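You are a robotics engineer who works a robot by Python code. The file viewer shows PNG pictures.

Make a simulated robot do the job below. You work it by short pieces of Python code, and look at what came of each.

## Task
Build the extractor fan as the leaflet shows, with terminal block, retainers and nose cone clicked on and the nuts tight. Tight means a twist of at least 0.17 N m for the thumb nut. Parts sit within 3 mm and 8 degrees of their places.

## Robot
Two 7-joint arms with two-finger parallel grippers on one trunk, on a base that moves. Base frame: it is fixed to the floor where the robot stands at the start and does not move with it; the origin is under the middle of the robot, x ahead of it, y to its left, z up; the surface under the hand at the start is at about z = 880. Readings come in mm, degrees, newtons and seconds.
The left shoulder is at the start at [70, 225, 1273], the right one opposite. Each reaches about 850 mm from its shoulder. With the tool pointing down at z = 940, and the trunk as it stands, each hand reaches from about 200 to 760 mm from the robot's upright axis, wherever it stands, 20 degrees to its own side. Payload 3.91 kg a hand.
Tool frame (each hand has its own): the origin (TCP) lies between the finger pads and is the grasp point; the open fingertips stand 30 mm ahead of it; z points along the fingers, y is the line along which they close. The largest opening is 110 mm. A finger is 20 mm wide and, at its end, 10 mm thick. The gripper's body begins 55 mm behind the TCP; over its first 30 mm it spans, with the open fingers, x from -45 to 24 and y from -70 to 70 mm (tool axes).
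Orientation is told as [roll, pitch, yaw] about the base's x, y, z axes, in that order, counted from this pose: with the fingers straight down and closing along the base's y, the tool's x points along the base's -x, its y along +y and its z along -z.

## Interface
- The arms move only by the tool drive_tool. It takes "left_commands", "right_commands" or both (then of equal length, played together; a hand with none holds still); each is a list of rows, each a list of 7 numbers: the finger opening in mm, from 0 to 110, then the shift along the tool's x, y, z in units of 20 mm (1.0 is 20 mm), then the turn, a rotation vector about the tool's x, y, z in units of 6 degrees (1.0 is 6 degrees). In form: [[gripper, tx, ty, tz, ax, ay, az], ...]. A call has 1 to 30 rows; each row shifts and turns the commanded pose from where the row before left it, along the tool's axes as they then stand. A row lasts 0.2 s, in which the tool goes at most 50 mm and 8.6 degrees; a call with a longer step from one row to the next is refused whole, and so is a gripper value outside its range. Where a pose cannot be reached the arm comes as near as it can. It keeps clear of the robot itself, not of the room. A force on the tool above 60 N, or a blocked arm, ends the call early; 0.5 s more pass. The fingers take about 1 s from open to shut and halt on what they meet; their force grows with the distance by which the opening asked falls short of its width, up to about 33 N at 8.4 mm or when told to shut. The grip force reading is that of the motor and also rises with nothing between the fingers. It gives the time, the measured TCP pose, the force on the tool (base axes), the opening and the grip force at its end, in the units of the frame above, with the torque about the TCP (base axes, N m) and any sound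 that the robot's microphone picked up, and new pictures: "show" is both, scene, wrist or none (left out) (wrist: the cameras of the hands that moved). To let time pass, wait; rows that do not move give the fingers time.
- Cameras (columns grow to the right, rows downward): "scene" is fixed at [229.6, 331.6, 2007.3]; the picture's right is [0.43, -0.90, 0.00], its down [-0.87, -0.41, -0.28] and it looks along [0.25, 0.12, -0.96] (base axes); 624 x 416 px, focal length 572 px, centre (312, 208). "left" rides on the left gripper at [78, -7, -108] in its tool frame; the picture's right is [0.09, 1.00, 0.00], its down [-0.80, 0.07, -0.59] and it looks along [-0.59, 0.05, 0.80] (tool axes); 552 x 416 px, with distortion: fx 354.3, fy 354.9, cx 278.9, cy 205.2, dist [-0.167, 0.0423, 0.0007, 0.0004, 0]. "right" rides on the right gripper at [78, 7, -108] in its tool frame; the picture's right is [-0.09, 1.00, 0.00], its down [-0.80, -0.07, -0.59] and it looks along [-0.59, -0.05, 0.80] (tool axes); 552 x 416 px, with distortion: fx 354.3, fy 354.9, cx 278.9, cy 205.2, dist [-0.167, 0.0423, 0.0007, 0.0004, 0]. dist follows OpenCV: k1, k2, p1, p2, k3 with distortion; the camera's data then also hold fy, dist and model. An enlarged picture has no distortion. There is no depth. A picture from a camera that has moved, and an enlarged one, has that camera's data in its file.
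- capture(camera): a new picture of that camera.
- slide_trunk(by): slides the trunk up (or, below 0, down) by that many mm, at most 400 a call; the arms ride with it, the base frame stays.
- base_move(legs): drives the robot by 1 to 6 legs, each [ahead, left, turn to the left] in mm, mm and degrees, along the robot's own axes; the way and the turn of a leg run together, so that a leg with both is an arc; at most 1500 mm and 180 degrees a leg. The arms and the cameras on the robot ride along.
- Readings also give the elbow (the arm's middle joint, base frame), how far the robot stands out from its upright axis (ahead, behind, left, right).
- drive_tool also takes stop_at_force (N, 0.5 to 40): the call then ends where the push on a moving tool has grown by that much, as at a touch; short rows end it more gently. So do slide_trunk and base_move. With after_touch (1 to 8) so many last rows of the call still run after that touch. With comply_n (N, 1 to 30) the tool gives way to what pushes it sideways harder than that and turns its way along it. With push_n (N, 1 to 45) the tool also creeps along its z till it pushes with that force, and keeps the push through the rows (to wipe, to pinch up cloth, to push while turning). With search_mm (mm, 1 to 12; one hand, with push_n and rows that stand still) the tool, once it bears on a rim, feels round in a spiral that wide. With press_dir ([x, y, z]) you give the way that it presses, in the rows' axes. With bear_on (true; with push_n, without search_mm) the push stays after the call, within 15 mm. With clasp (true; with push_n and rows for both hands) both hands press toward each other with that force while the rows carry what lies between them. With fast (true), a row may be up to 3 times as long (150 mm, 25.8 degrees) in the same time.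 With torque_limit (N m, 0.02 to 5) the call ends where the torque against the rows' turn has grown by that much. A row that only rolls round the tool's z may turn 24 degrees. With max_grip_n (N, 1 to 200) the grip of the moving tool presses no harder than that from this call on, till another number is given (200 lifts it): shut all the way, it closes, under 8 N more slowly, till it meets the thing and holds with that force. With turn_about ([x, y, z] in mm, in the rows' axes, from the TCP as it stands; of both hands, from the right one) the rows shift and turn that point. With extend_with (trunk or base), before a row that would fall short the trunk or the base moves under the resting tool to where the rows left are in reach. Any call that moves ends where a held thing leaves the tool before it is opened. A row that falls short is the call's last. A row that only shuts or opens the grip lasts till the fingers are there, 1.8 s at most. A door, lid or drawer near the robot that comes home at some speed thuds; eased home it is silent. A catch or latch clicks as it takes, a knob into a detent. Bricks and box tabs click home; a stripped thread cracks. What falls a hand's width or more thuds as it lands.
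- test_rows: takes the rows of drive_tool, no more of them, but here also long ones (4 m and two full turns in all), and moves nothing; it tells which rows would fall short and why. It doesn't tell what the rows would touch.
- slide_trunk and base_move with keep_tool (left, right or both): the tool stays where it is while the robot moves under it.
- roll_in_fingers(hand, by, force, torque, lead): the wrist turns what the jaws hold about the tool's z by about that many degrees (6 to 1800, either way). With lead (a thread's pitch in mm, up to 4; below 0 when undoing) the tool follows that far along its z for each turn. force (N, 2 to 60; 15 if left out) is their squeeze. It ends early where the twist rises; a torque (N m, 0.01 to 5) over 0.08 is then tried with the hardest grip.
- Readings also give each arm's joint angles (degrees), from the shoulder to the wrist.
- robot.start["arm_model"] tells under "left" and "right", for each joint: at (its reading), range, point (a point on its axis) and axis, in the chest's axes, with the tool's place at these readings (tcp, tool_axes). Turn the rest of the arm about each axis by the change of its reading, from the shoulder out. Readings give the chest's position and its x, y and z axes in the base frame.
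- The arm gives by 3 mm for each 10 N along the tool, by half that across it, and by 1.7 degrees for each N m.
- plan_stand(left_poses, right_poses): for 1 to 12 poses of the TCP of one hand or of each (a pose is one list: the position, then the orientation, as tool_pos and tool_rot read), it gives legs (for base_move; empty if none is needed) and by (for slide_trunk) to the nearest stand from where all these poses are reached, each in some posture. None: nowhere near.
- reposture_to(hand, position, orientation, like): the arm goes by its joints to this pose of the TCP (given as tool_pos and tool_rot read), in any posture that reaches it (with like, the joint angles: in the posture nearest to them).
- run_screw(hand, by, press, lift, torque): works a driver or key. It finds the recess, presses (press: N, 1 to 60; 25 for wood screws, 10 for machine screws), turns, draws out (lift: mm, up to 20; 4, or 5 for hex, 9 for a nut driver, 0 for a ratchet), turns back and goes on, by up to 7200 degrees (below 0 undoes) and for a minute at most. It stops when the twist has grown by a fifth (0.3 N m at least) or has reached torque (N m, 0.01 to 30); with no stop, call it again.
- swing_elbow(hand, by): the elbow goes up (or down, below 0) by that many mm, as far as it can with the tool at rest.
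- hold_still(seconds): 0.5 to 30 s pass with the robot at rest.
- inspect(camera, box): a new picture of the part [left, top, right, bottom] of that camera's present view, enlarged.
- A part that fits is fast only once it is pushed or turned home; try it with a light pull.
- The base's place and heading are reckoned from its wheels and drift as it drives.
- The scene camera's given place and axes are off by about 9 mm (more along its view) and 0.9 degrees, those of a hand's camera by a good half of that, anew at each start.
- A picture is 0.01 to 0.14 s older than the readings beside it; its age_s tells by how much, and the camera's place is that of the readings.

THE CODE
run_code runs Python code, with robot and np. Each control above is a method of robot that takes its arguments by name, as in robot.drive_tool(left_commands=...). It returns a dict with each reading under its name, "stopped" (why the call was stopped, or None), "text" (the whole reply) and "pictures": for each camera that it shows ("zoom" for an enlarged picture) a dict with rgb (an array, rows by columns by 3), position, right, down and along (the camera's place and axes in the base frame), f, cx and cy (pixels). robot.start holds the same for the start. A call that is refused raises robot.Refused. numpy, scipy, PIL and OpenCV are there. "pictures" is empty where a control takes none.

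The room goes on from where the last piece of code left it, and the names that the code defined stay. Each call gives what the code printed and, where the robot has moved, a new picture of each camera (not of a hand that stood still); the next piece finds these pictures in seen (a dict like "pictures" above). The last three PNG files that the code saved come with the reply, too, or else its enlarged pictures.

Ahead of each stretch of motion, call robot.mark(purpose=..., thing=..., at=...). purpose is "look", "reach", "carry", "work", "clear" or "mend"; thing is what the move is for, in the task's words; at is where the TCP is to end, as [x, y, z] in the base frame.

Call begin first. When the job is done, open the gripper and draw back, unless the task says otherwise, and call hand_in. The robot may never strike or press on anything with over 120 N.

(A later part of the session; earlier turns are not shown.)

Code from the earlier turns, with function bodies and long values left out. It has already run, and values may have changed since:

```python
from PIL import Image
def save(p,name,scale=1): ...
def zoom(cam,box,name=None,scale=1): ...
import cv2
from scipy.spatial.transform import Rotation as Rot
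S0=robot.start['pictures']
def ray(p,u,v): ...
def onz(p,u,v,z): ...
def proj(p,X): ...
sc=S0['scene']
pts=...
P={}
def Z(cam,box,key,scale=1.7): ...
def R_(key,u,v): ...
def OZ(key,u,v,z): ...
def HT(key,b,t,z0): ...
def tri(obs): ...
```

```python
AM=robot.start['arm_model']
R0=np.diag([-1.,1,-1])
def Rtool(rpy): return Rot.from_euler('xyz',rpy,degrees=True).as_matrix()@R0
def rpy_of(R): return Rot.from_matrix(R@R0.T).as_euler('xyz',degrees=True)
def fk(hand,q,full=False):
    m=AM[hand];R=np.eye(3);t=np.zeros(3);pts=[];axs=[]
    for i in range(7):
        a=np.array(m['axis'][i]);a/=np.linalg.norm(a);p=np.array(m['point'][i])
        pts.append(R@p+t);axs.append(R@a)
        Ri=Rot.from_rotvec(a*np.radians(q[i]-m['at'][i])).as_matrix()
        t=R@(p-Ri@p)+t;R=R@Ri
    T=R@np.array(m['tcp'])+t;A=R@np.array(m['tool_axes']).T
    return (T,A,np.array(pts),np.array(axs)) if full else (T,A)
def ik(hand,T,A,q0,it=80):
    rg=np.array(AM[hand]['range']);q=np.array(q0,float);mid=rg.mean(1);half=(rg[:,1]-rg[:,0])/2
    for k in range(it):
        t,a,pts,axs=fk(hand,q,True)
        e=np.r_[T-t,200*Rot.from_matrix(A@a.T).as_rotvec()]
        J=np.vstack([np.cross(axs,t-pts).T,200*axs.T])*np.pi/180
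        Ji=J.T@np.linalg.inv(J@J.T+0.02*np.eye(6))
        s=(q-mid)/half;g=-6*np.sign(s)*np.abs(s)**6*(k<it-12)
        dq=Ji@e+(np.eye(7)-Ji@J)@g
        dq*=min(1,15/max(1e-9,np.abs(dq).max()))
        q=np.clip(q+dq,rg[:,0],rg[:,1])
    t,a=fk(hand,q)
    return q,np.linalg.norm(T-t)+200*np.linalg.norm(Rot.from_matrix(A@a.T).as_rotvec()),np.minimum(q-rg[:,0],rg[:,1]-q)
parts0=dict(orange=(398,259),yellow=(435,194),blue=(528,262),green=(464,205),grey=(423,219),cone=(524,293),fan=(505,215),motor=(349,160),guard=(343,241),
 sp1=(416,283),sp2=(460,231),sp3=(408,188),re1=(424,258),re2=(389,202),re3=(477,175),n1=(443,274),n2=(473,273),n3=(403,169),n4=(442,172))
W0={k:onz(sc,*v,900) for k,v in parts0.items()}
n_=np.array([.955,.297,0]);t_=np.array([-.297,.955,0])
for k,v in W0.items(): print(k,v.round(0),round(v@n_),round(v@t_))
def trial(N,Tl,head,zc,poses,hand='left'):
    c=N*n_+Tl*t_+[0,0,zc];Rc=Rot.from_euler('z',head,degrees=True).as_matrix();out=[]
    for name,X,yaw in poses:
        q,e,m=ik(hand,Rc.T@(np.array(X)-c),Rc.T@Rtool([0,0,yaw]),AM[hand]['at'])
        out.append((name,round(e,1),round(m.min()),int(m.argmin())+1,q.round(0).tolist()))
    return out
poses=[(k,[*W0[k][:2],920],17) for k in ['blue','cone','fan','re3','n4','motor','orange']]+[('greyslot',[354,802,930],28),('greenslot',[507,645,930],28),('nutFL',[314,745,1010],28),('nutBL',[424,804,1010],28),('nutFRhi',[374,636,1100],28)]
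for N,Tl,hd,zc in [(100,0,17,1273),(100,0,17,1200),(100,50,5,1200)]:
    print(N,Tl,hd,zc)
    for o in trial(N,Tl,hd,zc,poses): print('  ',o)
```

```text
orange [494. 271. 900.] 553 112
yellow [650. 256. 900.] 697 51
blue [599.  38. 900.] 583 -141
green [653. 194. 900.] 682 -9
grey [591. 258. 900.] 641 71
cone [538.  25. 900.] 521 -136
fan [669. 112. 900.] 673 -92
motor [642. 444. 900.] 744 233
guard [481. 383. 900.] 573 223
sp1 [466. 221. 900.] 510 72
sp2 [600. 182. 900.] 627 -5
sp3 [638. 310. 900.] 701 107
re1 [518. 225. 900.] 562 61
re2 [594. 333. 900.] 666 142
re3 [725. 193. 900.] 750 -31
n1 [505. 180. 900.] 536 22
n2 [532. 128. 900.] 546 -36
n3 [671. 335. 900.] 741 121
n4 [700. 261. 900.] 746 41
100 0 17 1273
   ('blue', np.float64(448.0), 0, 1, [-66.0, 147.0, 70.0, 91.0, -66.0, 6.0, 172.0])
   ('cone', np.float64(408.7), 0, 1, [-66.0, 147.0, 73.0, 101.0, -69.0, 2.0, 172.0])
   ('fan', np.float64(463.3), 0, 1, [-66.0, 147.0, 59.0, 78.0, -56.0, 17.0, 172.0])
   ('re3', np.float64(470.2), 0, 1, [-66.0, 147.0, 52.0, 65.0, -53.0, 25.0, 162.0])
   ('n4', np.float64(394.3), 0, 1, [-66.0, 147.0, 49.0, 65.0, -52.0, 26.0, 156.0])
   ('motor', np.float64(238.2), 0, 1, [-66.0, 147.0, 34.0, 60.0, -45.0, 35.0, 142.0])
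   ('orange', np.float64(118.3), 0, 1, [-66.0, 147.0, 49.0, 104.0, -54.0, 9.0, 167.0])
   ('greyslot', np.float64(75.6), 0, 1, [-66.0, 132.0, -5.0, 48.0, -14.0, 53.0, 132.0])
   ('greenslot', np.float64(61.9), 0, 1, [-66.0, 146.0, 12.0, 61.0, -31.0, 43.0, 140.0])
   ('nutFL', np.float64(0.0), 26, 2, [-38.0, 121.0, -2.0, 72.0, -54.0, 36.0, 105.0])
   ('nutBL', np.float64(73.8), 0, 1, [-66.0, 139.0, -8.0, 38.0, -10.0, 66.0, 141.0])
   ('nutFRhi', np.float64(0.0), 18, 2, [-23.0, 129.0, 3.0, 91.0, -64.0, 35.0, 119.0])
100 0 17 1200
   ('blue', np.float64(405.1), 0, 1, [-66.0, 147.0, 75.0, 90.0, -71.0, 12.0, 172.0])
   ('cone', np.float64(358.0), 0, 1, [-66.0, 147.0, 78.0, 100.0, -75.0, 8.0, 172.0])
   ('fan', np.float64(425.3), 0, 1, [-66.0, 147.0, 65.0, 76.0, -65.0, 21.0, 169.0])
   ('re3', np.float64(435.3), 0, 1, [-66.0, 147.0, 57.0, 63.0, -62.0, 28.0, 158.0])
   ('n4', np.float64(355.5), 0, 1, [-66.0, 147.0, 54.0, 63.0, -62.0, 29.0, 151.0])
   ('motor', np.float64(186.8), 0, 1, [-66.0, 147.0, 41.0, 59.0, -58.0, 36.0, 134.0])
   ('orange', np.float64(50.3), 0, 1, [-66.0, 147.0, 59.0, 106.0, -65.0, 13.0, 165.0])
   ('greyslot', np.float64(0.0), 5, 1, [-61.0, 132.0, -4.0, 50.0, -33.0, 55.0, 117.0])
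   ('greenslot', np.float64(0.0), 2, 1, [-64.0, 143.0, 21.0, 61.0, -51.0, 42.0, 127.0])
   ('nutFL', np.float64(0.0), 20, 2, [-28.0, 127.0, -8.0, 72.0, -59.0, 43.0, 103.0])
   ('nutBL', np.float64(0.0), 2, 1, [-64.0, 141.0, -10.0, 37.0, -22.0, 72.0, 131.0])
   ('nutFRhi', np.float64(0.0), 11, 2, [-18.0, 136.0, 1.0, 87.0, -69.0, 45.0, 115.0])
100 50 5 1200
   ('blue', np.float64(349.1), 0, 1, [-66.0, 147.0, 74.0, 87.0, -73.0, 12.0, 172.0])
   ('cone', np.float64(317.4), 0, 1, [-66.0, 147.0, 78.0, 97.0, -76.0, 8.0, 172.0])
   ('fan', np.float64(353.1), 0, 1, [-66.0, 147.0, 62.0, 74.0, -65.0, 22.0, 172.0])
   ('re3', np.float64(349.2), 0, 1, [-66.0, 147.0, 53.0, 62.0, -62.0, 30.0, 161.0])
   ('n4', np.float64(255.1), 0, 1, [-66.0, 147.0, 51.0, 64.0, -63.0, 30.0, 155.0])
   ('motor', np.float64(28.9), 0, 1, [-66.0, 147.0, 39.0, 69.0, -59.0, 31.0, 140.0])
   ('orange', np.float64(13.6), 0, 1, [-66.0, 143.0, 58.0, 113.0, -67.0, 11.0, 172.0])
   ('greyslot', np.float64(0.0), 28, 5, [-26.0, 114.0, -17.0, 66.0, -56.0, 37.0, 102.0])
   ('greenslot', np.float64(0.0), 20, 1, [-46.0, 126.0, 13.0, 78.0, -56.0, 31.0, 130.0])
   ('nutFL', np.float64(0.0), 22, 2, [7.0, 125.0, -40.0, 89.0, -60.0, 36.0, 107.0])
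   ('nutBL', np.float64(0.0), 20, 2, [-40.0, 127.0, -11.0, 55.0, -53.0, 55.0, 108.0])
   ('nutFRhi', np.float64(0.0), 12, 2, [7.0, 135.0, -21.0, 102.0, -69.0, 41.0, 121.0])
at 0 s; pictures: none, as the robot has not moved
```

```python
import time
rng=np.random.default_rng(0)
def multi(hand,T,A,n=12):
    rg=np.array(AM[hand]['range']);out=[]
    for i in range(n):
        q,e,m=ik(hand,T,A,rng.uniform(rg[:,0],rg[:,1]),60)
        if e<1: out.append((m.min(),q))
    out.sort(key=lambda a:-a[0]);return out
t0=time.time()
for N,Tl,hd,zc in [(100,20,17,1230)]:
    c=N*n_+Tl*t_+[0,0,zc];Rc=Rot.from_euler('z',hd,degrees=True).as_matrix()
    for name,X,yaw in poses:
        o=multi('left',Rc.T@(np.array(X)-c),Rc.T@Rtool([0,0,yaw]))
        print(name)
        last=None
        for m,q in o:
            if last is None or np.abs(q-last).max()>40:
                print('    ',round(m),q.round(0),fk('left',q,True)[2][3].round(0));last=q
print(time.time()-t0)
```

```text
blue
cone
     1 [  25.  -22.  -44.   80.    7. -113.   42.] [ 193.   97. -241.]
     1 [  90.  -16. -100.   65.  -81.    5.  171.] [349. 119.  -1.]
     0 [  30.  -20.  -54.   78.   35. -115.   23.] [ 218.  107. -232.]
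fan
re3
     2 [ 68. -21.  -9.  17. -22. -87.  44.] [334. 113. -83.]
n4
     12 [ 69. -11.  -8.  18. -60. -86.  74.] [348. 160. -84.]
     7 [ 53. -16. -15.  44.  17. -99.   4.] [ 308.  135. -156.]
motor
     9 [  44.   -0.   -1.   61.    3. -106.   -2.] [ 292.  220. -198.]
     8 [  54.    1.  -19.   46.   63. -107.  -52.] [ 320.  219. -161.]
     5 [  91.  -14.  110.   34.   79.   17. -111.] [362. 167.  -3.]
     4 [  90.   13. -107.   33.  -80.   15.  111.] [363. 270.  -6.]
orange
     9 [  97.   28. -107.  100.  -75.    3.  162.] [339. 347.  27.]
greyslot
     9 [  36.   32.   32.   58.   11. -106.  -44.] [ 228.  392. -188.]
     9 [  48.   37.   11.   40.   66. -106.  -90.] [ 255.  407. -144.]
     5 [-61. 131.  -1.  55. -32.  50. 120.] [248. 449.  78.]
     2 [  90.   37.  110.   24.   82.   18. -142.] [294. 418.  -6.]
greenslot
     0 [ 88.  46. -96.  46. -84.   5. 102.] [290. 423.  -7.]
nutFL
     9 [-33. 114.  13.  72. -75.  26.  96.] [151. 495.  96.]
     5 [ 109.   16.  104.   71.   77.   24. -167.] [335. 325.  89.]
nutBL
     11 [  69.   35.    0.   24.   58. -104.  -80.] [303. 396. -65.]
     10 [ 76.  45.  15.  12. -64. -96.  28.] [273. 438. -30.]
     7 [  55.   35.   16.   45.   16. -108.  -42.] [ 276.  400. -120.]
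     1 [-65. 141.  -2.  40. -35.  65. 122.] [286. 412.  81.]
nutFRhi
     3 [ 121.   -6.  103.   89.   81.   31. -161.] [327. 211. 151.]
6.430421352386475
at 0 s; pictures: none, as the robot has not moved
```

```python
def rotv(a,ang):
    a=np.array(a,float);a/=np.linalg.norm(a);K=np.array([[0,-a[2],a[1]],[a[2],0,-a[0]],[-a[1],a[0],0]])
    return np.eye(3)+np.sin(ang)[:,None,None]*K+(1-np.cos(ang))[:,None,None]*(K@K)
def sample(hand,n):
    m=AM[hand];rg=np.array(m['range']);at=np.array(m['at']);ax=np.array(m['axis']);ax/=np.linalg.norm(ax,axis=1)[:,None];pt=np.array(m['point'])
    q=rng.uniform(rg[:4,0],rg[:4,1],(n,4));R=np.tile(np.eye(3),(n,1,1));t=np.zeros((n,3))
    for i in range(4):
        if i==3: el=R@pt[3]+t
        Ri=rotv(ax[i],np.radians(q[:,i]-at[i]));t=np.einsum('nij,nj->ni',R,pt[i]-Ri@pt[i])+t;R=R@Ri
    z0=np.array(m['tool_axes'])[2];zd=-R[:,2,:]  # down in link frame
    # R5 a6 . zd = a6.z0
    a5,a6=ax[4],ax[5];c=a6@z0
    A=zd@(a6-a5*(a5@a6));B=zd@np.cross(a5,a6);C=c-(zd@a5)*(a5@a6)
    out=[]
    for sg in (1,-1):
        th=np.arctan2(B,A)+sg*np.arccos(np.clip(C/np.hypot(A,B),-1,1))
        R5=rotv(a5,th);w=np.einsum('nji,nj->ni',R5,zd)
        zp=z0-a6*(a6@z0);ph=np.arctan2(w@np.cross(a6,zp),w@zp)
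        q5=(np.degrees(th)+at[4]+180)%360-180;q6=(np.degrees(ph)+at[5]+180)%360-180
        Q=np.c_[q,q5,q6];mg=np.minimum(Q-rg[:6,0],rg[:6,1]-Q).min(1);ok=mg>0
        R6=rotv(a6,ph[ok]);T=np.einsum('nij,j->ni',R6,np.array(m['tcp'])-pt[5])+pt[5]
        T=np.einsum('nij,nj->ni',R5[ok],T-pt[4])+pt[4];T=np.einsum('nij,nj->ni',R[ok],T)+t[ok]
        out.append(np.c_[T,Q[ok],mg[ok],el[ok]])
    return np.vstack(out)
t0=time.time()
SM=np.vstack([sample('left',400000) for i in range(12)]);print(SM.shape,time.time()-t0)
def wsmap(sel,z):
    s=SM[sel&(np.abs(SM[:,2]-z)<20)];G=np.full((40,50),-1.)
    i=((s[:,0]+100)/25).astype(int);j=((s[:,1]+300)/25).astype(int);ok=(i>=0)&(i<40)&(j>=0)&(j<50)
    np.maximum.at(G,(i[ok],j[ok]),s[ok,9]);return G
rows=[]
for sel in [(SM[:,4]>90)&(SM[:,8]>-40),(SM[:,4]<90)&(SM[:,5]>40)&(SM[:,8]>-40),(SM[:,8]<-40)]:
    r=[]
    for z in (-350,-250,-150,-50):
        G=wsmap(sel,z);im=cv2.applyColorMap(np.clip(G*8,0,255).astype('uint8'),cv2.COLORMAP_JET)[:,:,::-1].copy();im[G<0]=255
        im=cv2.resize(im[::-1,::-1],None,fx=7,fy=7,interpolation=cv2.INTER_NEAREST)
        for x in range(0,900,200): cv2.line(im,(0,int((900-x)*.28)),(350,int((900-x)*.28)),(0,0,0),1)
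        for y in range(-200,900,200): cv2.line(im,(int((950-y)*.28),0),(int((950-y)*.28),280),(0,0,0),2 if y==0 else 1)
        cv2.putText(im,str(z),(5,15),0,.5,(255,0,0));r.append(im)
    rows.append(np.hstack(r))
Image.fromarray(np.vstack(rows)).save('ws.png')
```

```text
(2250110, 13) 19.60231637954712
at 0 s; pictures: ws.png
```

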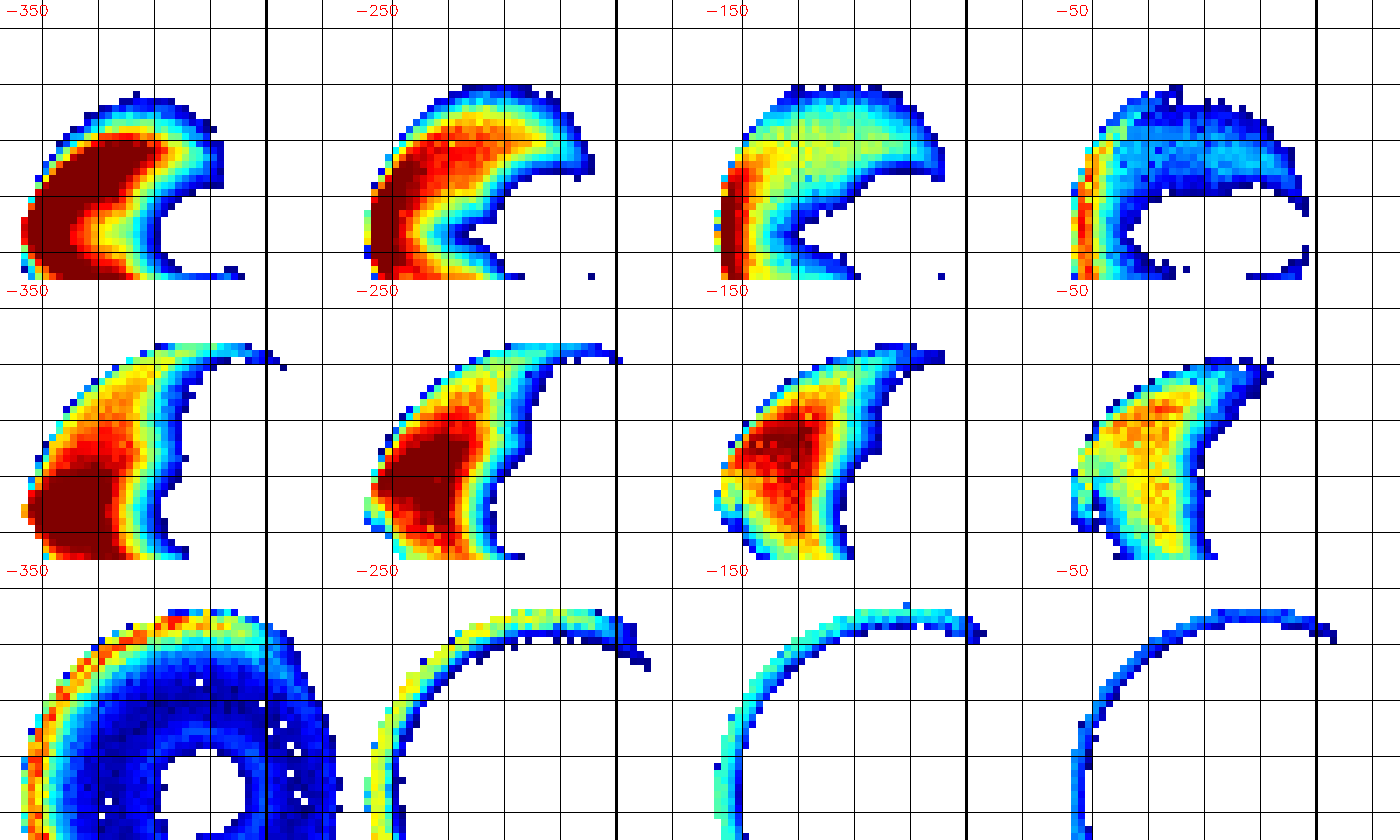

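```python
def showmaps(sels,zs):
    rows=[]
    for sel in sels:
        r=[]
        for z in zs:
            G=wsmap(sel,z);im=cv2.applyColorMap(np.clip(G*8,0,255).astype('uint8'),cv2.COLORMAP_JET)[:,:,::-1].copy();im[G<0]=255
            im=cv2.resize(im[::-1,::-1],None,fx=7,fy=7,interpolation=cv2.INTER_NEAREST)
            for x in range(0,900,200): cv2.line(im,(0,int((900-x)*.28)),(350,int((900-x)*.28)),(0,0,0),1)
            for y in range(-200,900,200): cv2.line(im,(int((950-y)*.28),0),(int((950-y)*.28),280),(0,0,0),2 if y==0 else 1)
            cv2.putText(im,str(z),(5,15),0,.5,(255,0,0));r.append(im)
        rows.append(np.hstack(r))
    Image.fromarray(np.vstack(rows)).save('ws.png')
showmaps([(SM[:,4]<90)&(SM[:,5]<-40)&(SM[:,8]>-40),SM[:,9]>0],(-420,-350,-250,-150))
```

```text
at 0 s; pictures: ws.png
```

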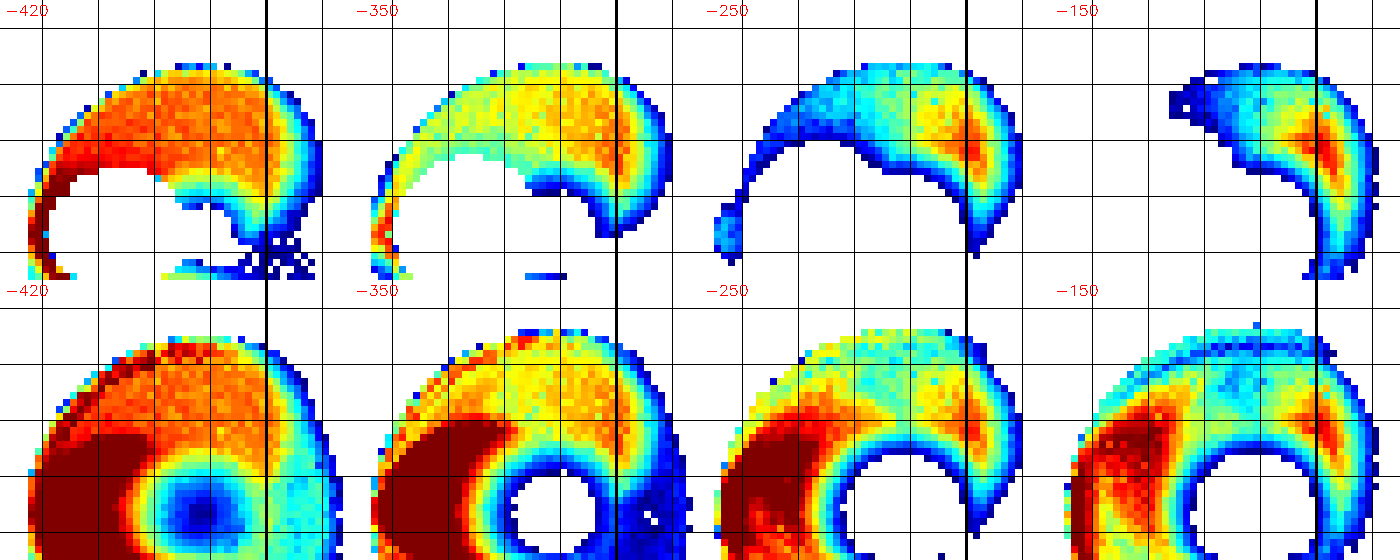

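```python
Z('scene',[250,270,470,416],'s_floor')
Z('scene',[290,20,590,220],'s_back')
print(onz(sc,370,411,200),onz(sc,370,411,300),onz(sc,370,411,100))
```

```text
[202.11051823 126.59087146 200.        ] [203.63154306 137.93426373 300.        ] [200.5894934  115.24747918 100.        ]
at 0 s; pictures: s_floor.png, s_back.png
```

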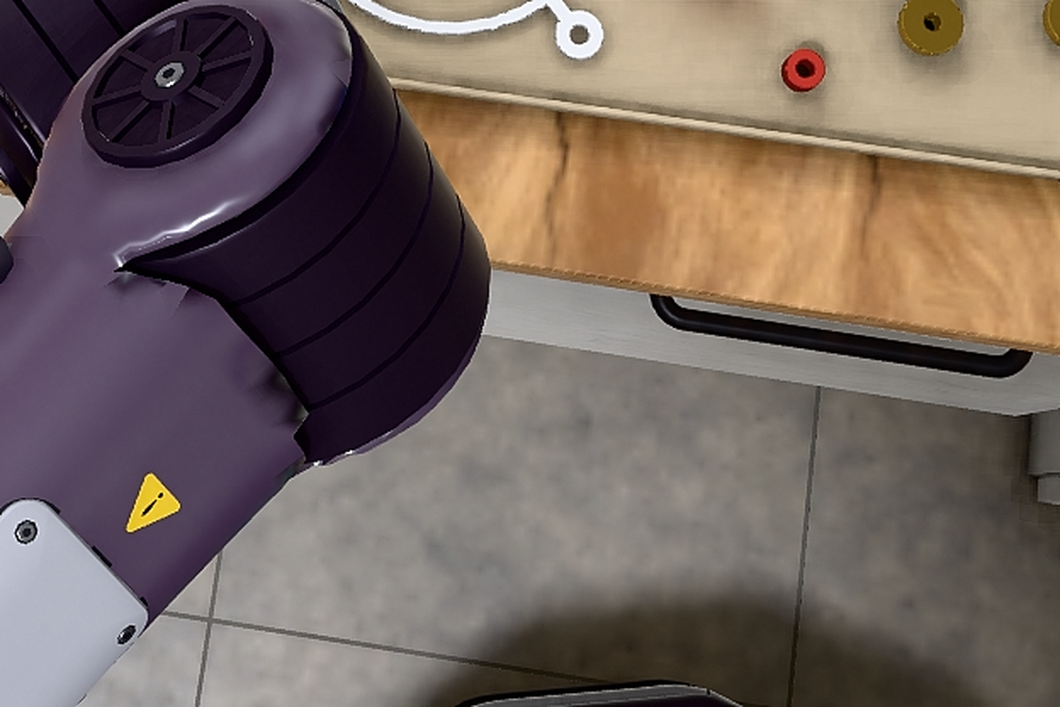

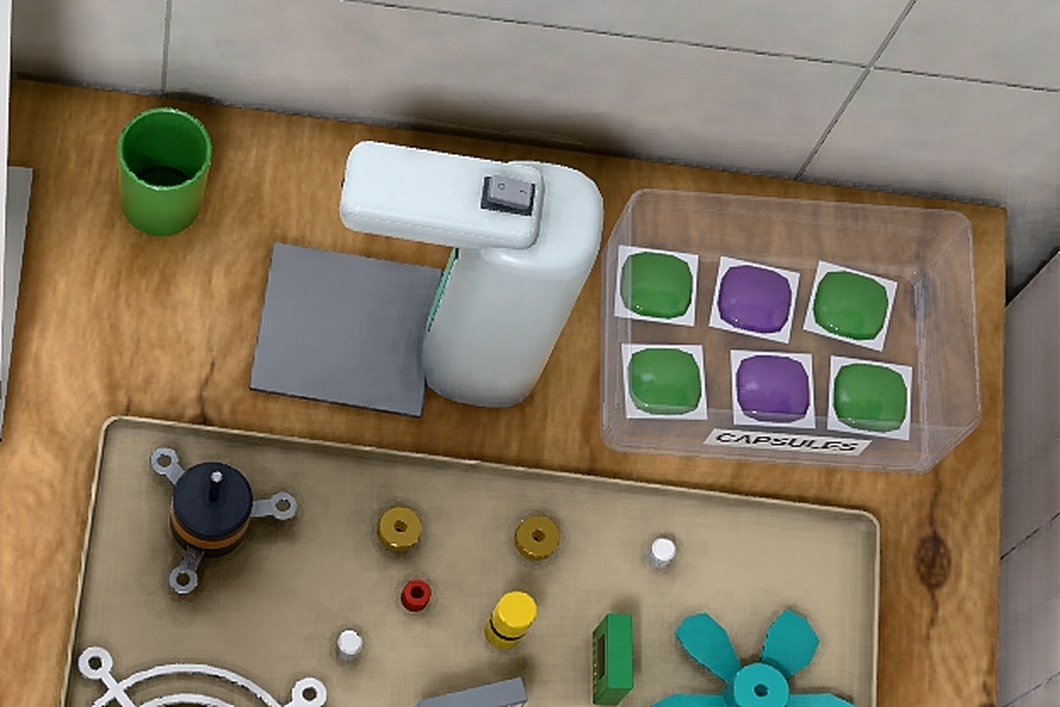

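```python
for u,v,z in [(700,370,100),(850,347,780),(475,700,150),(690,683,150),(740,705,150)]:
    X=OZ('s_floor',u,v,z);print(X.round(),round(X@n_),round(np.hypot(*X[:2])))
from scipy.spatial import cKDTree
nb=SM[(SM[:,4]<100)&(SM[:,5]<-30)&(SM[:,8]>-40)&(SM[:,0]>100)&(SM[:,2]<-100)&(SM[:,2]>-560)]
nb=np.vstack([nb]+[(lambda S:S[(S[:,4]<100)&(S[:,5]<-30)&(S[:,8]>-40)&(S[:,0]>100)&(S[:,2]<-100)&(S[:,2]>-560)])(sample('left',400000)) for i in range(20)])
G=np.full((40,60,24),-5.);ii=((nb[:,:3]-[0,-300,-560])/20).astype(int);np.maximum.at(G,(ii[:,0],ii[:,1],ii[:,2]),nb[:,9])
from scipy.ndimage import map_coordinates,gaussian_filter
Gs=gaussian_filter(G,0.8)
tg=[[*W0[k][:2],z] for k in W0 for z in (920,1030)]+[[*p,z] for p in [(354,802),(507,645),(402,589),(437,740),(362,743),(397,677)] for z in (920,1060)]+[[*p,z] for p in [(424,804),(483,694),(314,745),(374,636)] for z in (1005,1060)]
tg=np.array(tg);res=[]
for N in (90,110,130):
  for Tl in range(-100,200,20):
    for hd in range(-40,25,5):
      for zc in (1275,1305,1335,1365,1400):
        c=N*n_+Tl*t_+[0,0,zc];Rc=Rot.from_euler('z',hd,degrees=True).as_matrix()
        L=(tg-c)@Rc;m=map_coordinates(Gs,((L-[0,-300,-560])/20-.5).T,order=1,cval=-5)
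        res.append((round(m.min(),1),round(m.mean(),1),N,Tl,hd,zc,int(m.argmin())))
res.sort(reverse=True)
for N in (90,110,130):
    print([r for r in res if r[2]==N][:6])
```

```text
[418. 123. 100.] 435 435
[388. 142. 780.] 413 413
[164. 177. 150.] 209 241
[232.  57. 150.] 239 239
[234.  23. 150.] 230 235
[(np.float64(4.9), np.float64(22.5), 90, 0, 0, 1400, 28), (np.float64(1.6), np.float64(19.9), 90, 0, 0, 1365, 57), (np.float64(1.3), np.float64(22.4), 90, 20, 0, 1400, 28), (np.float64(1.3), np.float64(17.0), 90, 20, 5, 1335, 28), (np.float64(0.9), np.float64(19.8), 90, 20, 0, 1365, 57), (np.float64(0.9), np.float64(19.0), 90, 0, 5, 1365, 28)]
[(np.float64(6.2), np.float64(19.9), 110, 20, 5, 1365, 28), (np.float64(5.6), np.float64(20.1), 110, 0, 5, 1365, 51), (np.float64(3.7), np.float64(22.1), 110, 0, 5, 1400, 28), (np.float64(2.2), np.float64(22.0), 110, -20, 5, 1400, 51), (np.float64(2.2), np.float64(17.9), 110, 0, 5, 1335, 57), (np.float64(1.6), np.float64(19.3), 110, 40, 5, 1365, 28)]
[(np.float64(10.0), np.float64(23.0), 130, 0, 5, 1400, 57), (np.float64(8.2), np.float64(22.7), 130, 20, 5, 1400, 28), (np.float64(8.0), np.float64(23.0), 130, -20, 5, 1400, 51), (np.float64(6.9), np.float64(19.6), 130, 0, 10, 1365, 43), (np.float64(4.7), np.float64(21.3), 130, -20, 10, 1400, 51), (np.float64(3.1), np.float64(22.1), 130, 40, 5, 1400, 28)]
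at 0 s; pictures: none, as the robot has not moved
```

```python
res=[]
for N in (140,150):
  for Tl in range(-60,100,10):
    for hd in np.arange(-5,20,2.5):
      for zc in (1305,1335,1365,1400):
        c=N*n_+Tl*t_+[0,0,zc];Rc=Rot.from_euler('z',hd,degrees=True).as_matrix()
        L=(tg-c)@Rc;m=map_coordinates(Gs,((L-[0,-300,-560])/20-.5).T,order=1,cval=-5)
        res.append((float(round(m.min(),1)),float(round(m.mean(),1)),N,Tl,float(hd),zc,int(m.argmin())))
res.sort(reverse=True)
for N in (140,150):
    for zc in (1335,1365,1400): print([r for r in res if r[2]==N and r[5]==zc][:3])
def trial(N,Tl,head,zc,poses,hand='left',q0=[100,20,-105,70,-70,5,120]):
    c=N*n_+Tl*t_+[0,0,zc];Rc=Rot.from_euler('z',head,degrees=True).as_matrix();out=[]
    for name,X,yaw in poses:
        q,e,m=ik(hand,Rc.T@(np.array(X)-c),Rc.T@Rtool([0,0,yaw]),q0)
        print('  ',name,round(float(e),1),round(m[:6].min()),int(m[:6].argmin())+1,q.round(0).tolist(),(Rc@fk(hand,q,True)[2][3]+c).round(),(Rc.T@(np.array(X)-c)).round())
trial(145,10,6,1375,poses+[('oslot',[402,589,930],28),('oslothi',[402,589,1060],28),('guard',[481,383,920],17),('sp1',[466,221,920],17)])
```

```text
[(2.0, 18.1, 140, -20, 10.0, 1335, 49), (1.8, 17.2, 140, -10, 15.0, 1335, 57), (1.7, 17.7, 140, 20, 10.0, 1335, 43)]
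[(7.5, 20.1, 140, -10, 10.0, 1365, 49), (7.3, 20.0, 140, 0, 10.0, 1365, 49), (7.2, 19.8, 140, 10, 10.0, 1365, 49)]
[(11.9, 22.9, 140, -10, 7.5, 1400, 51), (11.2, 22.8, 140, 0, 7.5, 1400, 28), (9.2, 22.9, 140, -20, 7.5, 1400, 51)]
[(2.9, 18.3, 150, -30, 10.0, 1335, 51), (2.8, 18.3, 150, -20, 10.0, 1335, 49), (2.7, 18.3, 150, -10, 10.0, 1335, 49)]
[(8.6, 20.4, 150, -10, 10.0, 1365, 49), (8.5, 20.3, 150, 0, 10.0, 1365, 49), (8.4, 20.1, 150, 10, 10.0, 1365, 49)]
[(11.5, 22.5, 150, -10, 10.0, 1400, 28), (11.3, 23.0, 150, 0, 7.5, 1400, 57), (11.2, 22.9, 150, 10, 7.5, 1400, 55)]
   blue 0.0 5 5 [61.0, -3.0, -83.0, 56.0, -79.0, -28.0, 155.0] [ 443.  275. 1233.] [ 459.  -63. -455.]
   cone 0.0 3 5 [59.0, 1.0, -87.0, 71.0, -81.0, -30.0, 168.0] [ 437.  291. 1223.] [ 397.  -70. -455.]
   fan 0.0 9 5 [66.0, -1.0, -85.0, 42.0, -75.0, -19.0, 140.0] [ 455.  287. 1257.] [ 537.    3. -455.]
   re3 0.0 14 5 [72.0, -6.0, -103.0, 18.0, -70.0, 5.0, 128.0] [ 463.  257. 1281.] [ 601.   78. -455.]
   n4 0.0 13 5 [71.0, 14.0, -93.0, 43.0, -71.0, -7.0, 129.0] [ 450.  363. 1278.] [ 583.  148. -455.]
   motor 0.0 17 5 [71.0, 41.0, -96.0, 59.0, -67.0, -3.0, 119.0] [ 383.  487. 1297.] [ 544.  336. -455.]
   orange 0.0 13 5 [61.0, 47.0, -92.0, 104.0, -71.0, -24.0, 155.0] [ 349.  504. 1270.] [ 380.  179. -455.]
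   greyslot 0.0 27 5 [56.0, 76.0, -97.0, 39.0, -57.0, 24.0, 83.0] [ 224.  573. 1323.] [ 296.  722. -445.]
   greenslot 0.0 21 5 [66.0, 69.0, -94.0, 63.0, -63.0, 4.0, 107.0] [ 265.  564. 1324.] [ 431.  550. -445.]
   nutFL 0.0 20 5 [64.0, 101.0, -92.0, 76.0, -64.0, 11.0, 90.0] [ 115.  574. 1392.] [ 250.  670. -365.]
   nutBL 0.0 13 5 [78.0, 68.0, -109.0, 28.0, -71.0, 23.0, 77.0] [ 276.  563. 1345.] [ 365.  717. -365.]
   nutFRhi 0.0 11 5 [42.0, 108.0, -57.0, 103.0, -73.0, 10.0, 113.0] [ 106.  565. 1440.] [ 298.  555. -275.]
   oslot 0.0 29 5 [58.0, 89.0, -94.0, 95.0, -55.0, -4.0, 117.0] [ 170.  581. 1361.] [ 321.  506. -445.]
   oslothi 0.0 7 5 [66.0, 99.0, -79.0, 106.0, -77.0, 0.0, 119.0] [ 124.  576. 1391.] [ 321.  506. -315.]
   guard 0.0 19 5 [60.0, 64.0, -92.0, 104.0, -65.0, -19.0, 138.0] [ 282.  553. 1302.] [ 378.  292. -455.]
   sp1 0.0 10 5 [59.0, 41.0, -93.0, 108.0, -74.0, -29.0, 164.0] [ 365.  482. 1253.] [ 346.  133. -455.]
at 0 s; pictures: none, as the robot has not moved
```

```python
Z('scene',[440,290,624,416],'s_fr')
Z('right',[0,0,300,280],'r_fr')
Z('scene',[524,40,624,330],'s_fr2')
for u,v,z in [(575,80,880),(570,356,880),(574,126,880),(572,250,880),(467,377,0),(465,362,0)]:
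    X=onz(sc,u,v,z);print(X.round(),round(X@n_),round(X@t_))
```

```text
[1033.   76.  880.] 1009 -234
[ 468. -101.  880.] 417 -235
[927.  43. 880.] 898 -234
[667. -39. 880.] 625 -235
[ 439. -147.    0.] 375 -271
[ 481. -123.    0.] 423 -261
at 0 s; pictures: s_fr.png, r_fr.png, s_fr2.png
```

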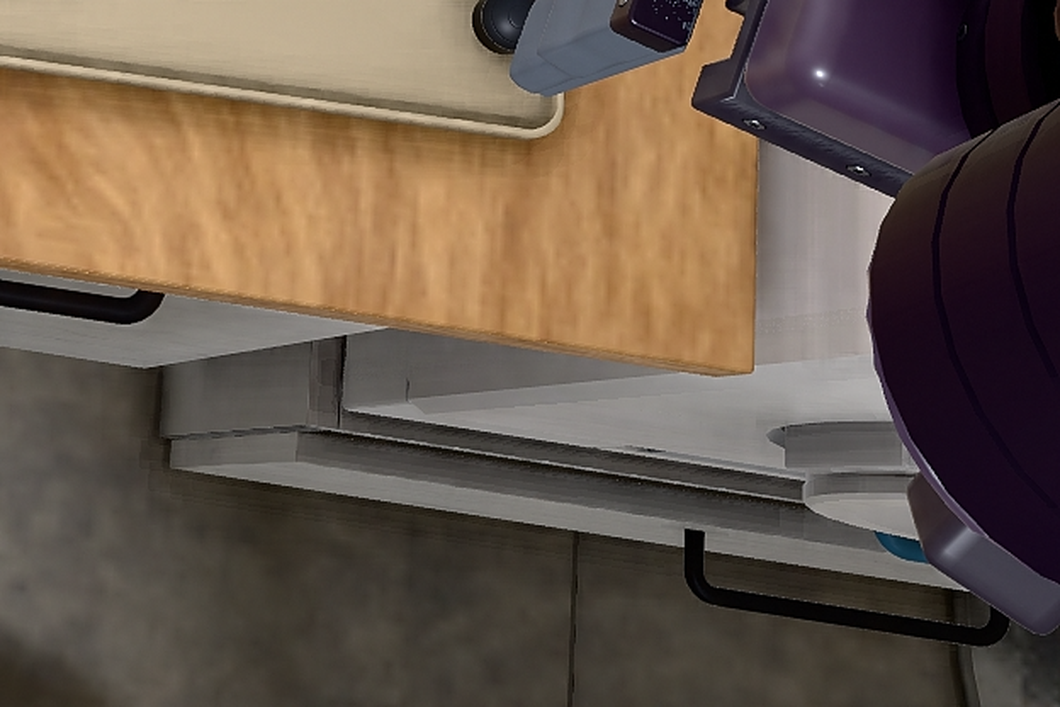

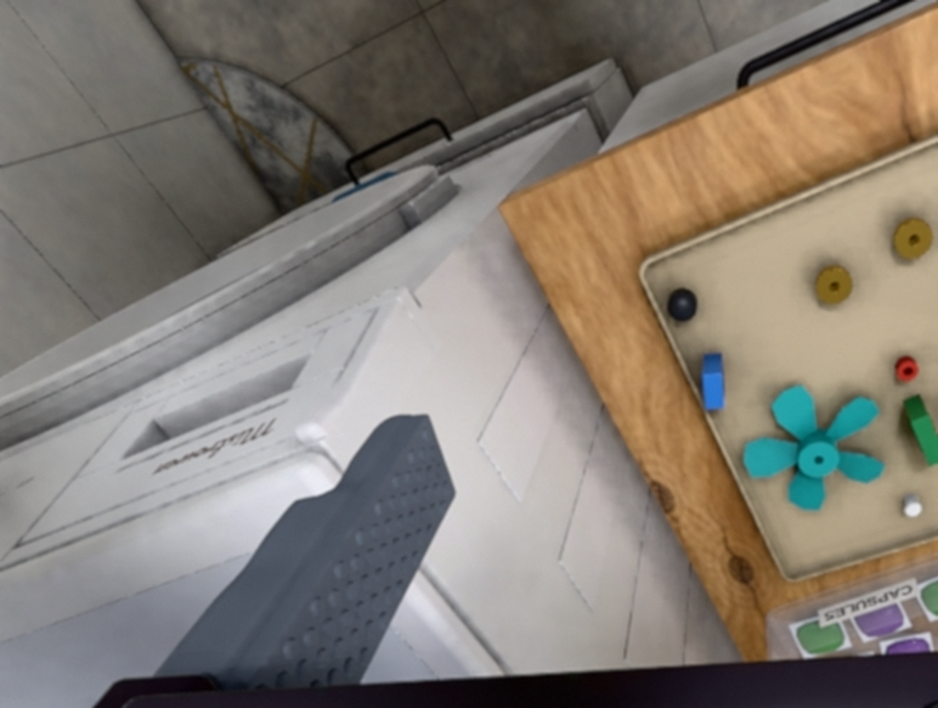

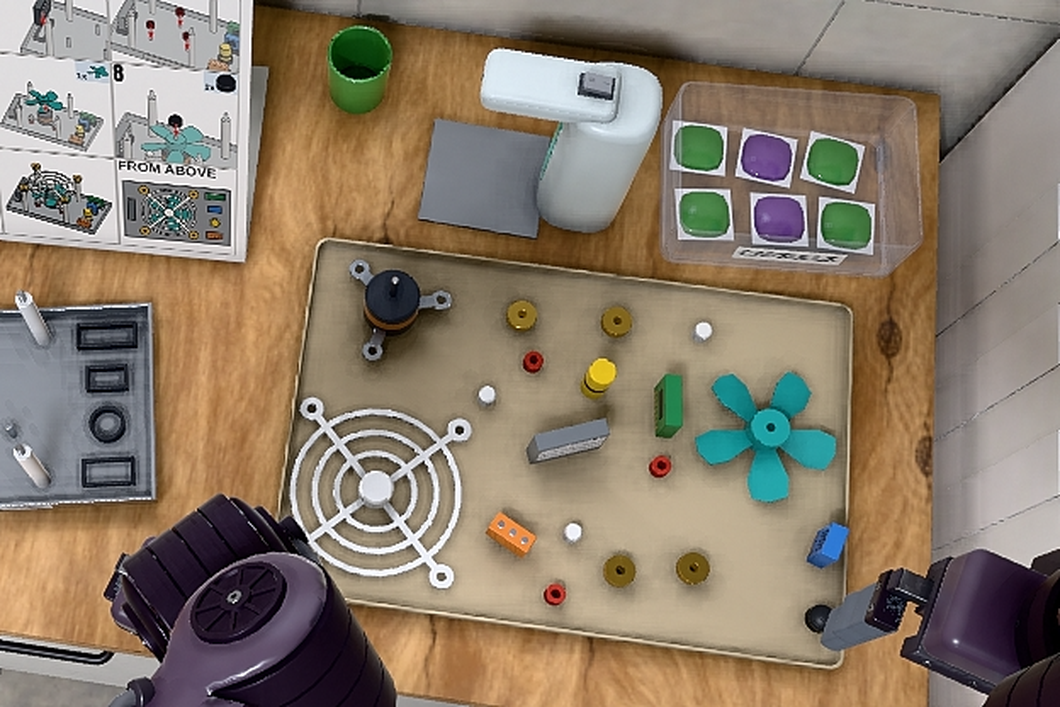

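```python
LOG=[]
def brief(r,h='left'):
    LOG.append({k:v for k,v in r.items() if k!='pictures'})
    global LAST;LAST=r
    print('t',r['time'],'stop:',r['stopped'],'| pos',r[h+'_tool_pos'],'rot',r[h+'_tool_rot'],'F',r[h+'_contact_force'],'M',r[h+'_moment'],'w',r[h+'_grip_width'],'g',r[h+'_grasp_force'],'q',r[h+'_joint angles'],'chest',r['chest position'])
    std=('time','left_','right_','trunk travel','robot x','stands out','chest ','at ')
    for l in r['text'].split('\n'):
        if not l.startswith(std): print('   >>',l)
robot.mark(purpose='reach',thing='terminal block',at=[389,491,1316])
r=robot.slide_trunk(by=115);brief(r)
r=robot.base_move(legs=[[135,36,7.5]]);brief(r);print(r['text'])
```

```text
t 1.9 stop: None | pos [310.7, 409.2, 1314.6] rot [-0.2, 0.2, 0.0] F [0.2, 0.0, 0.0] M [0.05, -0.01, -0.05] w 109.9 g 0.0 q [21.9, 135.6, -8.6, 125.4, -76.9, 44.3, 118.1] chest [4.5, 1.8, 1387.0]
t 4.0 stop: None | pos [389.2, 491.1, 1314.8] rot [-0.2, 0.2, 7.6] F [-0.2, 1.0, 0.1] M [-0.04, -0.02, 0.0] w 109.9 g 0.0 q [22.0, 135.6, -8.5, 125.4, -76.9, 44.4, 118.1] chest [138.1, 49.6, 1387.6]
time: 4.0
left_tool_pos: [389.2, 491.1, 1314.8]
left_tool_rot: [-0.2, 0.2, 7.6]
left_contact_force: [-0.2, 1.0, 0.1]
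left_moment: [-0.04, -0.02, 0.0]
left_grip_width: 109.9
left_grasp_force: 0.0
left_joint angles: [22.0, 135.6, -8.5, 125.4, -76.9, 44.4, 118.1]
left_elbow: [84.4, 476.4, 1595.0]
right_tool_pos: [561.2, 168.5, 1428.1]
right_tool_rot: [-0.2, 0.2, 7.6]
right_contact_force: [-0.1, 0.2, -0.1]
right_moment: [-0.05, 0.01, -0.03]
right_grip_width: 110.0
right_grasp_force: 0.1
right_joint angles: [151.1, -11.3, -120.2, 67.7, -83.8, 70.4, 155.0]
right_elbow: [370.4, -75.7, 1639.6]
trunk travel left (down, up): [-883.0, 57.0]
robot x, y, heading: [130.8, 46.2, 7.7]
stands out: [491.0, 265.0, 519.0, 286.0]
chest position: [138.1, 49.6, 1387.6]
chest axes: [[0.9915, 0.1303, -0.0041], [-0.1304, 0.9915, -0.0031], [0.0037, 0.0036, 1.0]]
at 4 s; pictures: scene, right, left
```

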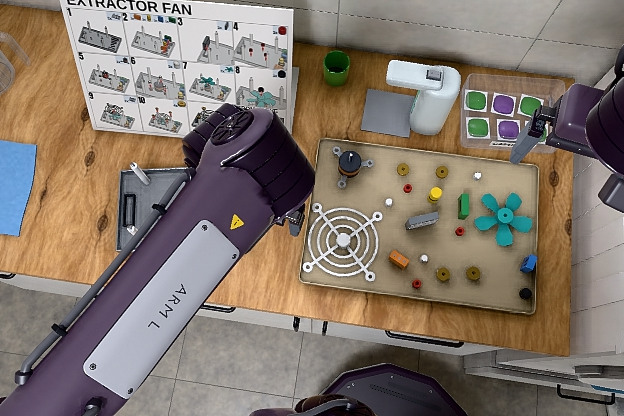

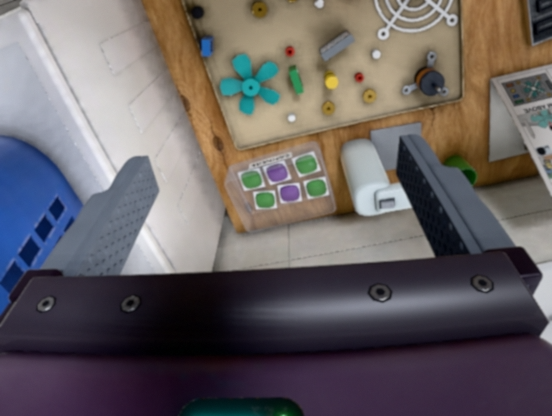

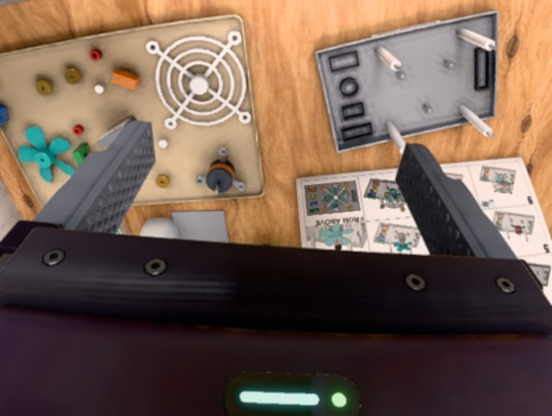

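```python
VIEWS={}
def newview(name):
    r=robot.capture(camera='left');p=r['pictures']['left']
    VIEWS[name]=dict(full=p,z={},read={k:v for k,v in LAST.items() if k!='pictures'})
    global CUR;CUR=name;return p
CAL=np.zeros(6)
def cal(p,c=None):
    c=CAL if c is None else c
    q=dict(p);Rn=np.c_[p['right'],p['down'],p['along']];U,_,Vt=np.linalg.svd(Rn);Rn=U@Vt
    Rt=Rn@Rot.from_rotvec(np.radians(c[3:6])).as_matrix()
    q['position']=np.array(p['position'])+Rn@c[:3];q['right'],q['down'],q['along']=Rt.T
    return q
def zbox(u,v,w,key):
    w=min(w,552);h=w*416/552
    u=np.clip(u,w/2,552-w/2);v=np.clip(v,h/2,416-h/2)
    p=zoom('left',[float(u-w/2),float(v-h/2),float(u+w/2),float(v+h/2)]);VIEWS[CUR]['z'][key]=p;return p
def shot(X,size,key):
    f=cal(VIEWS[CUR]['full']);u,v=proj(f,X);d=(np.asarray(X)-f['position'])@f['along']
    if d<=0 or not(0<u<552 and 0<v<416): return None
    return zbox(u,v,max(70,size*354/d*552/416),key)
def sheet(ims,name,cols=2,scale=1):
    ims=[np.asarray(i['rgb'] if isinstance(i,dict) else i).astype('uint8') for i in ims if i is not None]
    h=max(i.shape[0] for i in ims);w=max(i.shape[1] for i in ims);rows=(len(ims)+cols-1)//cols
    out=np.zeros((rows*h,cols*w,3),'uint8')
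    for k,i in enumerate(ims): out[k//cols*h:k//cols*h+i.shape[0],k%cols*w:k%cols*w+i.shape[1]]=i
    if scale!=1: out=cv2.resize(out,None,fx=scale,fy=scale,interpolation=cv2.INTER_CUBIC if scale>1 else cv2.INTER_AREA)
    Image.fromarray(out).save(name)
f=newview('v0');print({k:v for k,v in f.items() if k!='rgb'})
t0=time.time()
a=[zbox(135,150,100,'fA'),zbox(420,170,100,'fB'),zbox(100,190,200,'fA2'),zbox(455,205,200,'fB2')]
sheet(a,'a.png')
b=[zbox(200,82,150,'guard'),zbox(85,75,130,'front'),zbox(365,95,150,'plR'),zbox(455,80,160,'plL'),zbox(195,170,110,'motor'),zbox(55,145,110,'fan')]
sheet(b,'b.png',3);print(time.time()-t0)
```

```text
{'position': array([ 314. ,  473.9, 1422.3]), 'right': array([-0.2164,  0.9762, -0.0038]), 'down': array([0.7862, 0.1766, 0.5922]), 'along': array([ 0.5788,  0.1252, -0.8058]), 'f': 354.3, 'cx': 278.9, 'cy': 205.2, 'fy': 354.9, 'dist': array([-0.167 ,  0.0423,  0.0007,  0.0004,  0.    ]), 'model': 'radial', 'age_s': 0.049}
7.517140865325928
at 4 s; pictures: a.png, b.png
```

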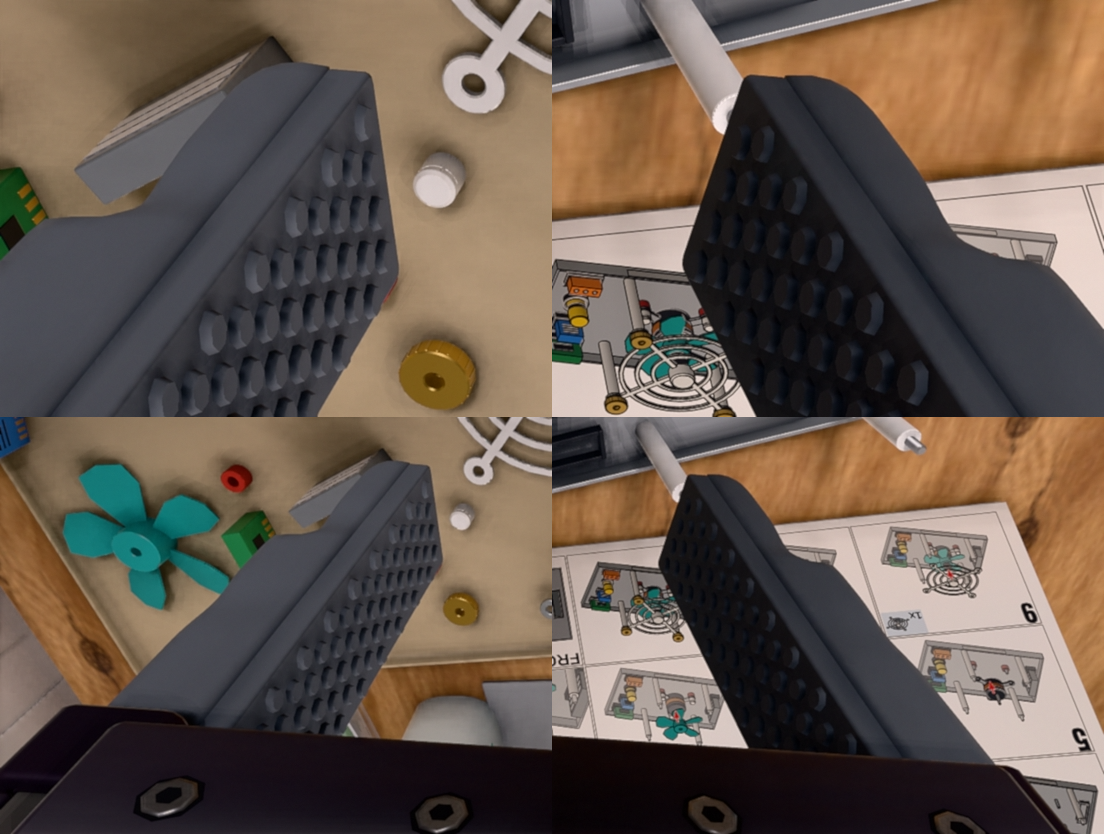

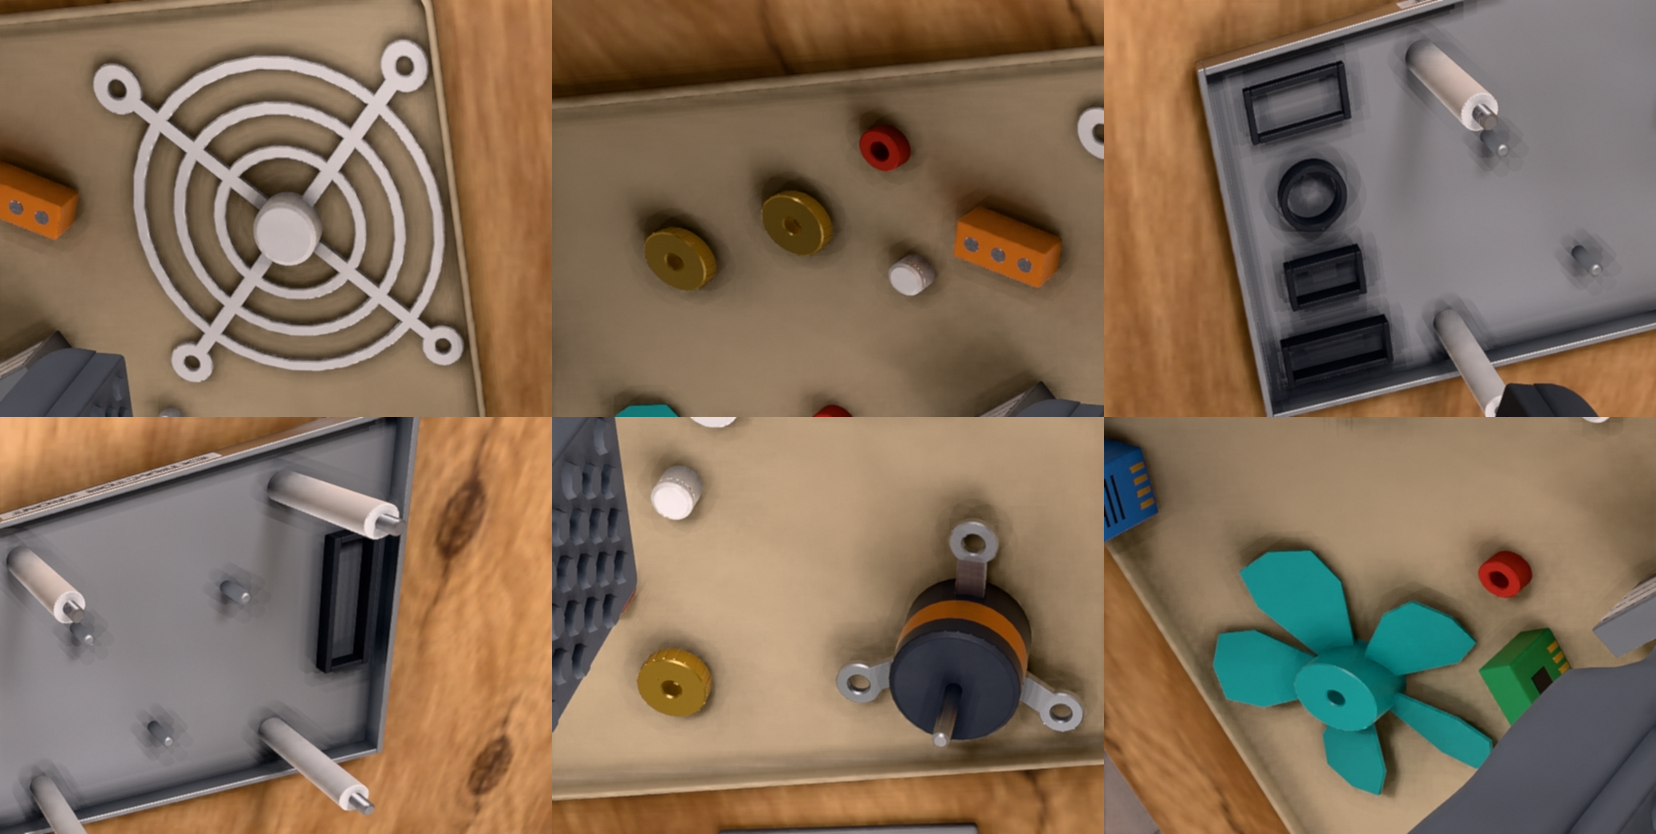

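```python
def pose(r=None):
    r=r or LAST;return np.array(r['left_tool_pos'],float),Rtool(r['left_tool_rot'])
def chest(r=None):
    r=r or LAST;return np.array(r['chest position'],float),np.array(r['chest axes']).T
def ikw(X,yaw,q0=None):
    c,Rc=chest();A=Rtool([0,0,yaw]) if np.isscalar(yaw) else yaw
    return ik('left',Rc.T@(np.array(X)-c),Rc.T@A,LAST['left_joint angles'] if q0 is None else q0)
T,A=pose();f=VIEWS['v0']['full']
print(A.T@(f['position']-T),A.T@np.c_[f['right'],f['down'],f['along']])
for k,y,pp in [('fA',-55,[(371,73),(398,275)]),('fB',55,[(193,76),(131,268)])]:
    for x,px in zip((10,-10),pp): print(k,proj(VIEWS['v0']['z'][k],T+A@[x,y,30]).round(),px,VIEWS['v0']['z'][k]['f'])
q,e,m=ikw([470,345,1120],-45,[90,40,-100,100,-75,0,100]);print(q,e,m)
print(ikw([494,271,1000],-100,q))
robot.mark(purpose='reach',thing='terminal block',at=[470,345,1120])
r=robot.reposture_to(hand='left',position=[470,345,1120],orientation=[0,0,-45],like=q.round(1).tolist());brief(r)
```

```text
[  77.18899559   -7.47749026 -107.20576523] [[ 8.53765700e-02 -8.00578082e-01 -5.93083226e-01]
 [ 9.96253129e-01  6.89913262e-02  5.03554548e-02]
 [ 6.20476199e-04 -5.95242615e-01  8.03563772e-01]]
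fA [394. 128.] (371, 73) 1745.1
fA [422. 330.] (398, 275) 1745.1
fB [194. 123.] (193, 76) 1772.5
fB [129. 314.] (131, 268) 1772.5
[ 113.97614855   62.98556424 -118.13834553  127.0205852   -78.42360456
    4.50010167   99.37178669] 2.7897814441548854e-13 [ 56.02385145  84.01443576  28.86165447  16.9794148    5.57639544
 110.49989833  72.62821331]
(array([  86.78756847,   45.50662948, -111.29071697,  113.57010647,
        -69.06718317,  -11.39023951,   48.90949382]), np.float64(2.0135744842028456e-13), array([ 83.21243153,  68.50662948,  35.70928303,  30.42989353,
        14.93281683, 103.60976049, 123.09050618]))
t 8.6 stop: None | pos [470.9, 344.9, 1120.0] rot [-0.1, 0.1, -45.2] F [-0.7, -0.4, 0.1] M [0.02, -0.03, 0.02] w 109.9 g 0.0 q [121.7, 60.7, -127.3, 128.0, -73.9, 6.1, 100.6] chest [137.9, 47.2, 1388.2]
at 9 s; pictures: scene, left
```

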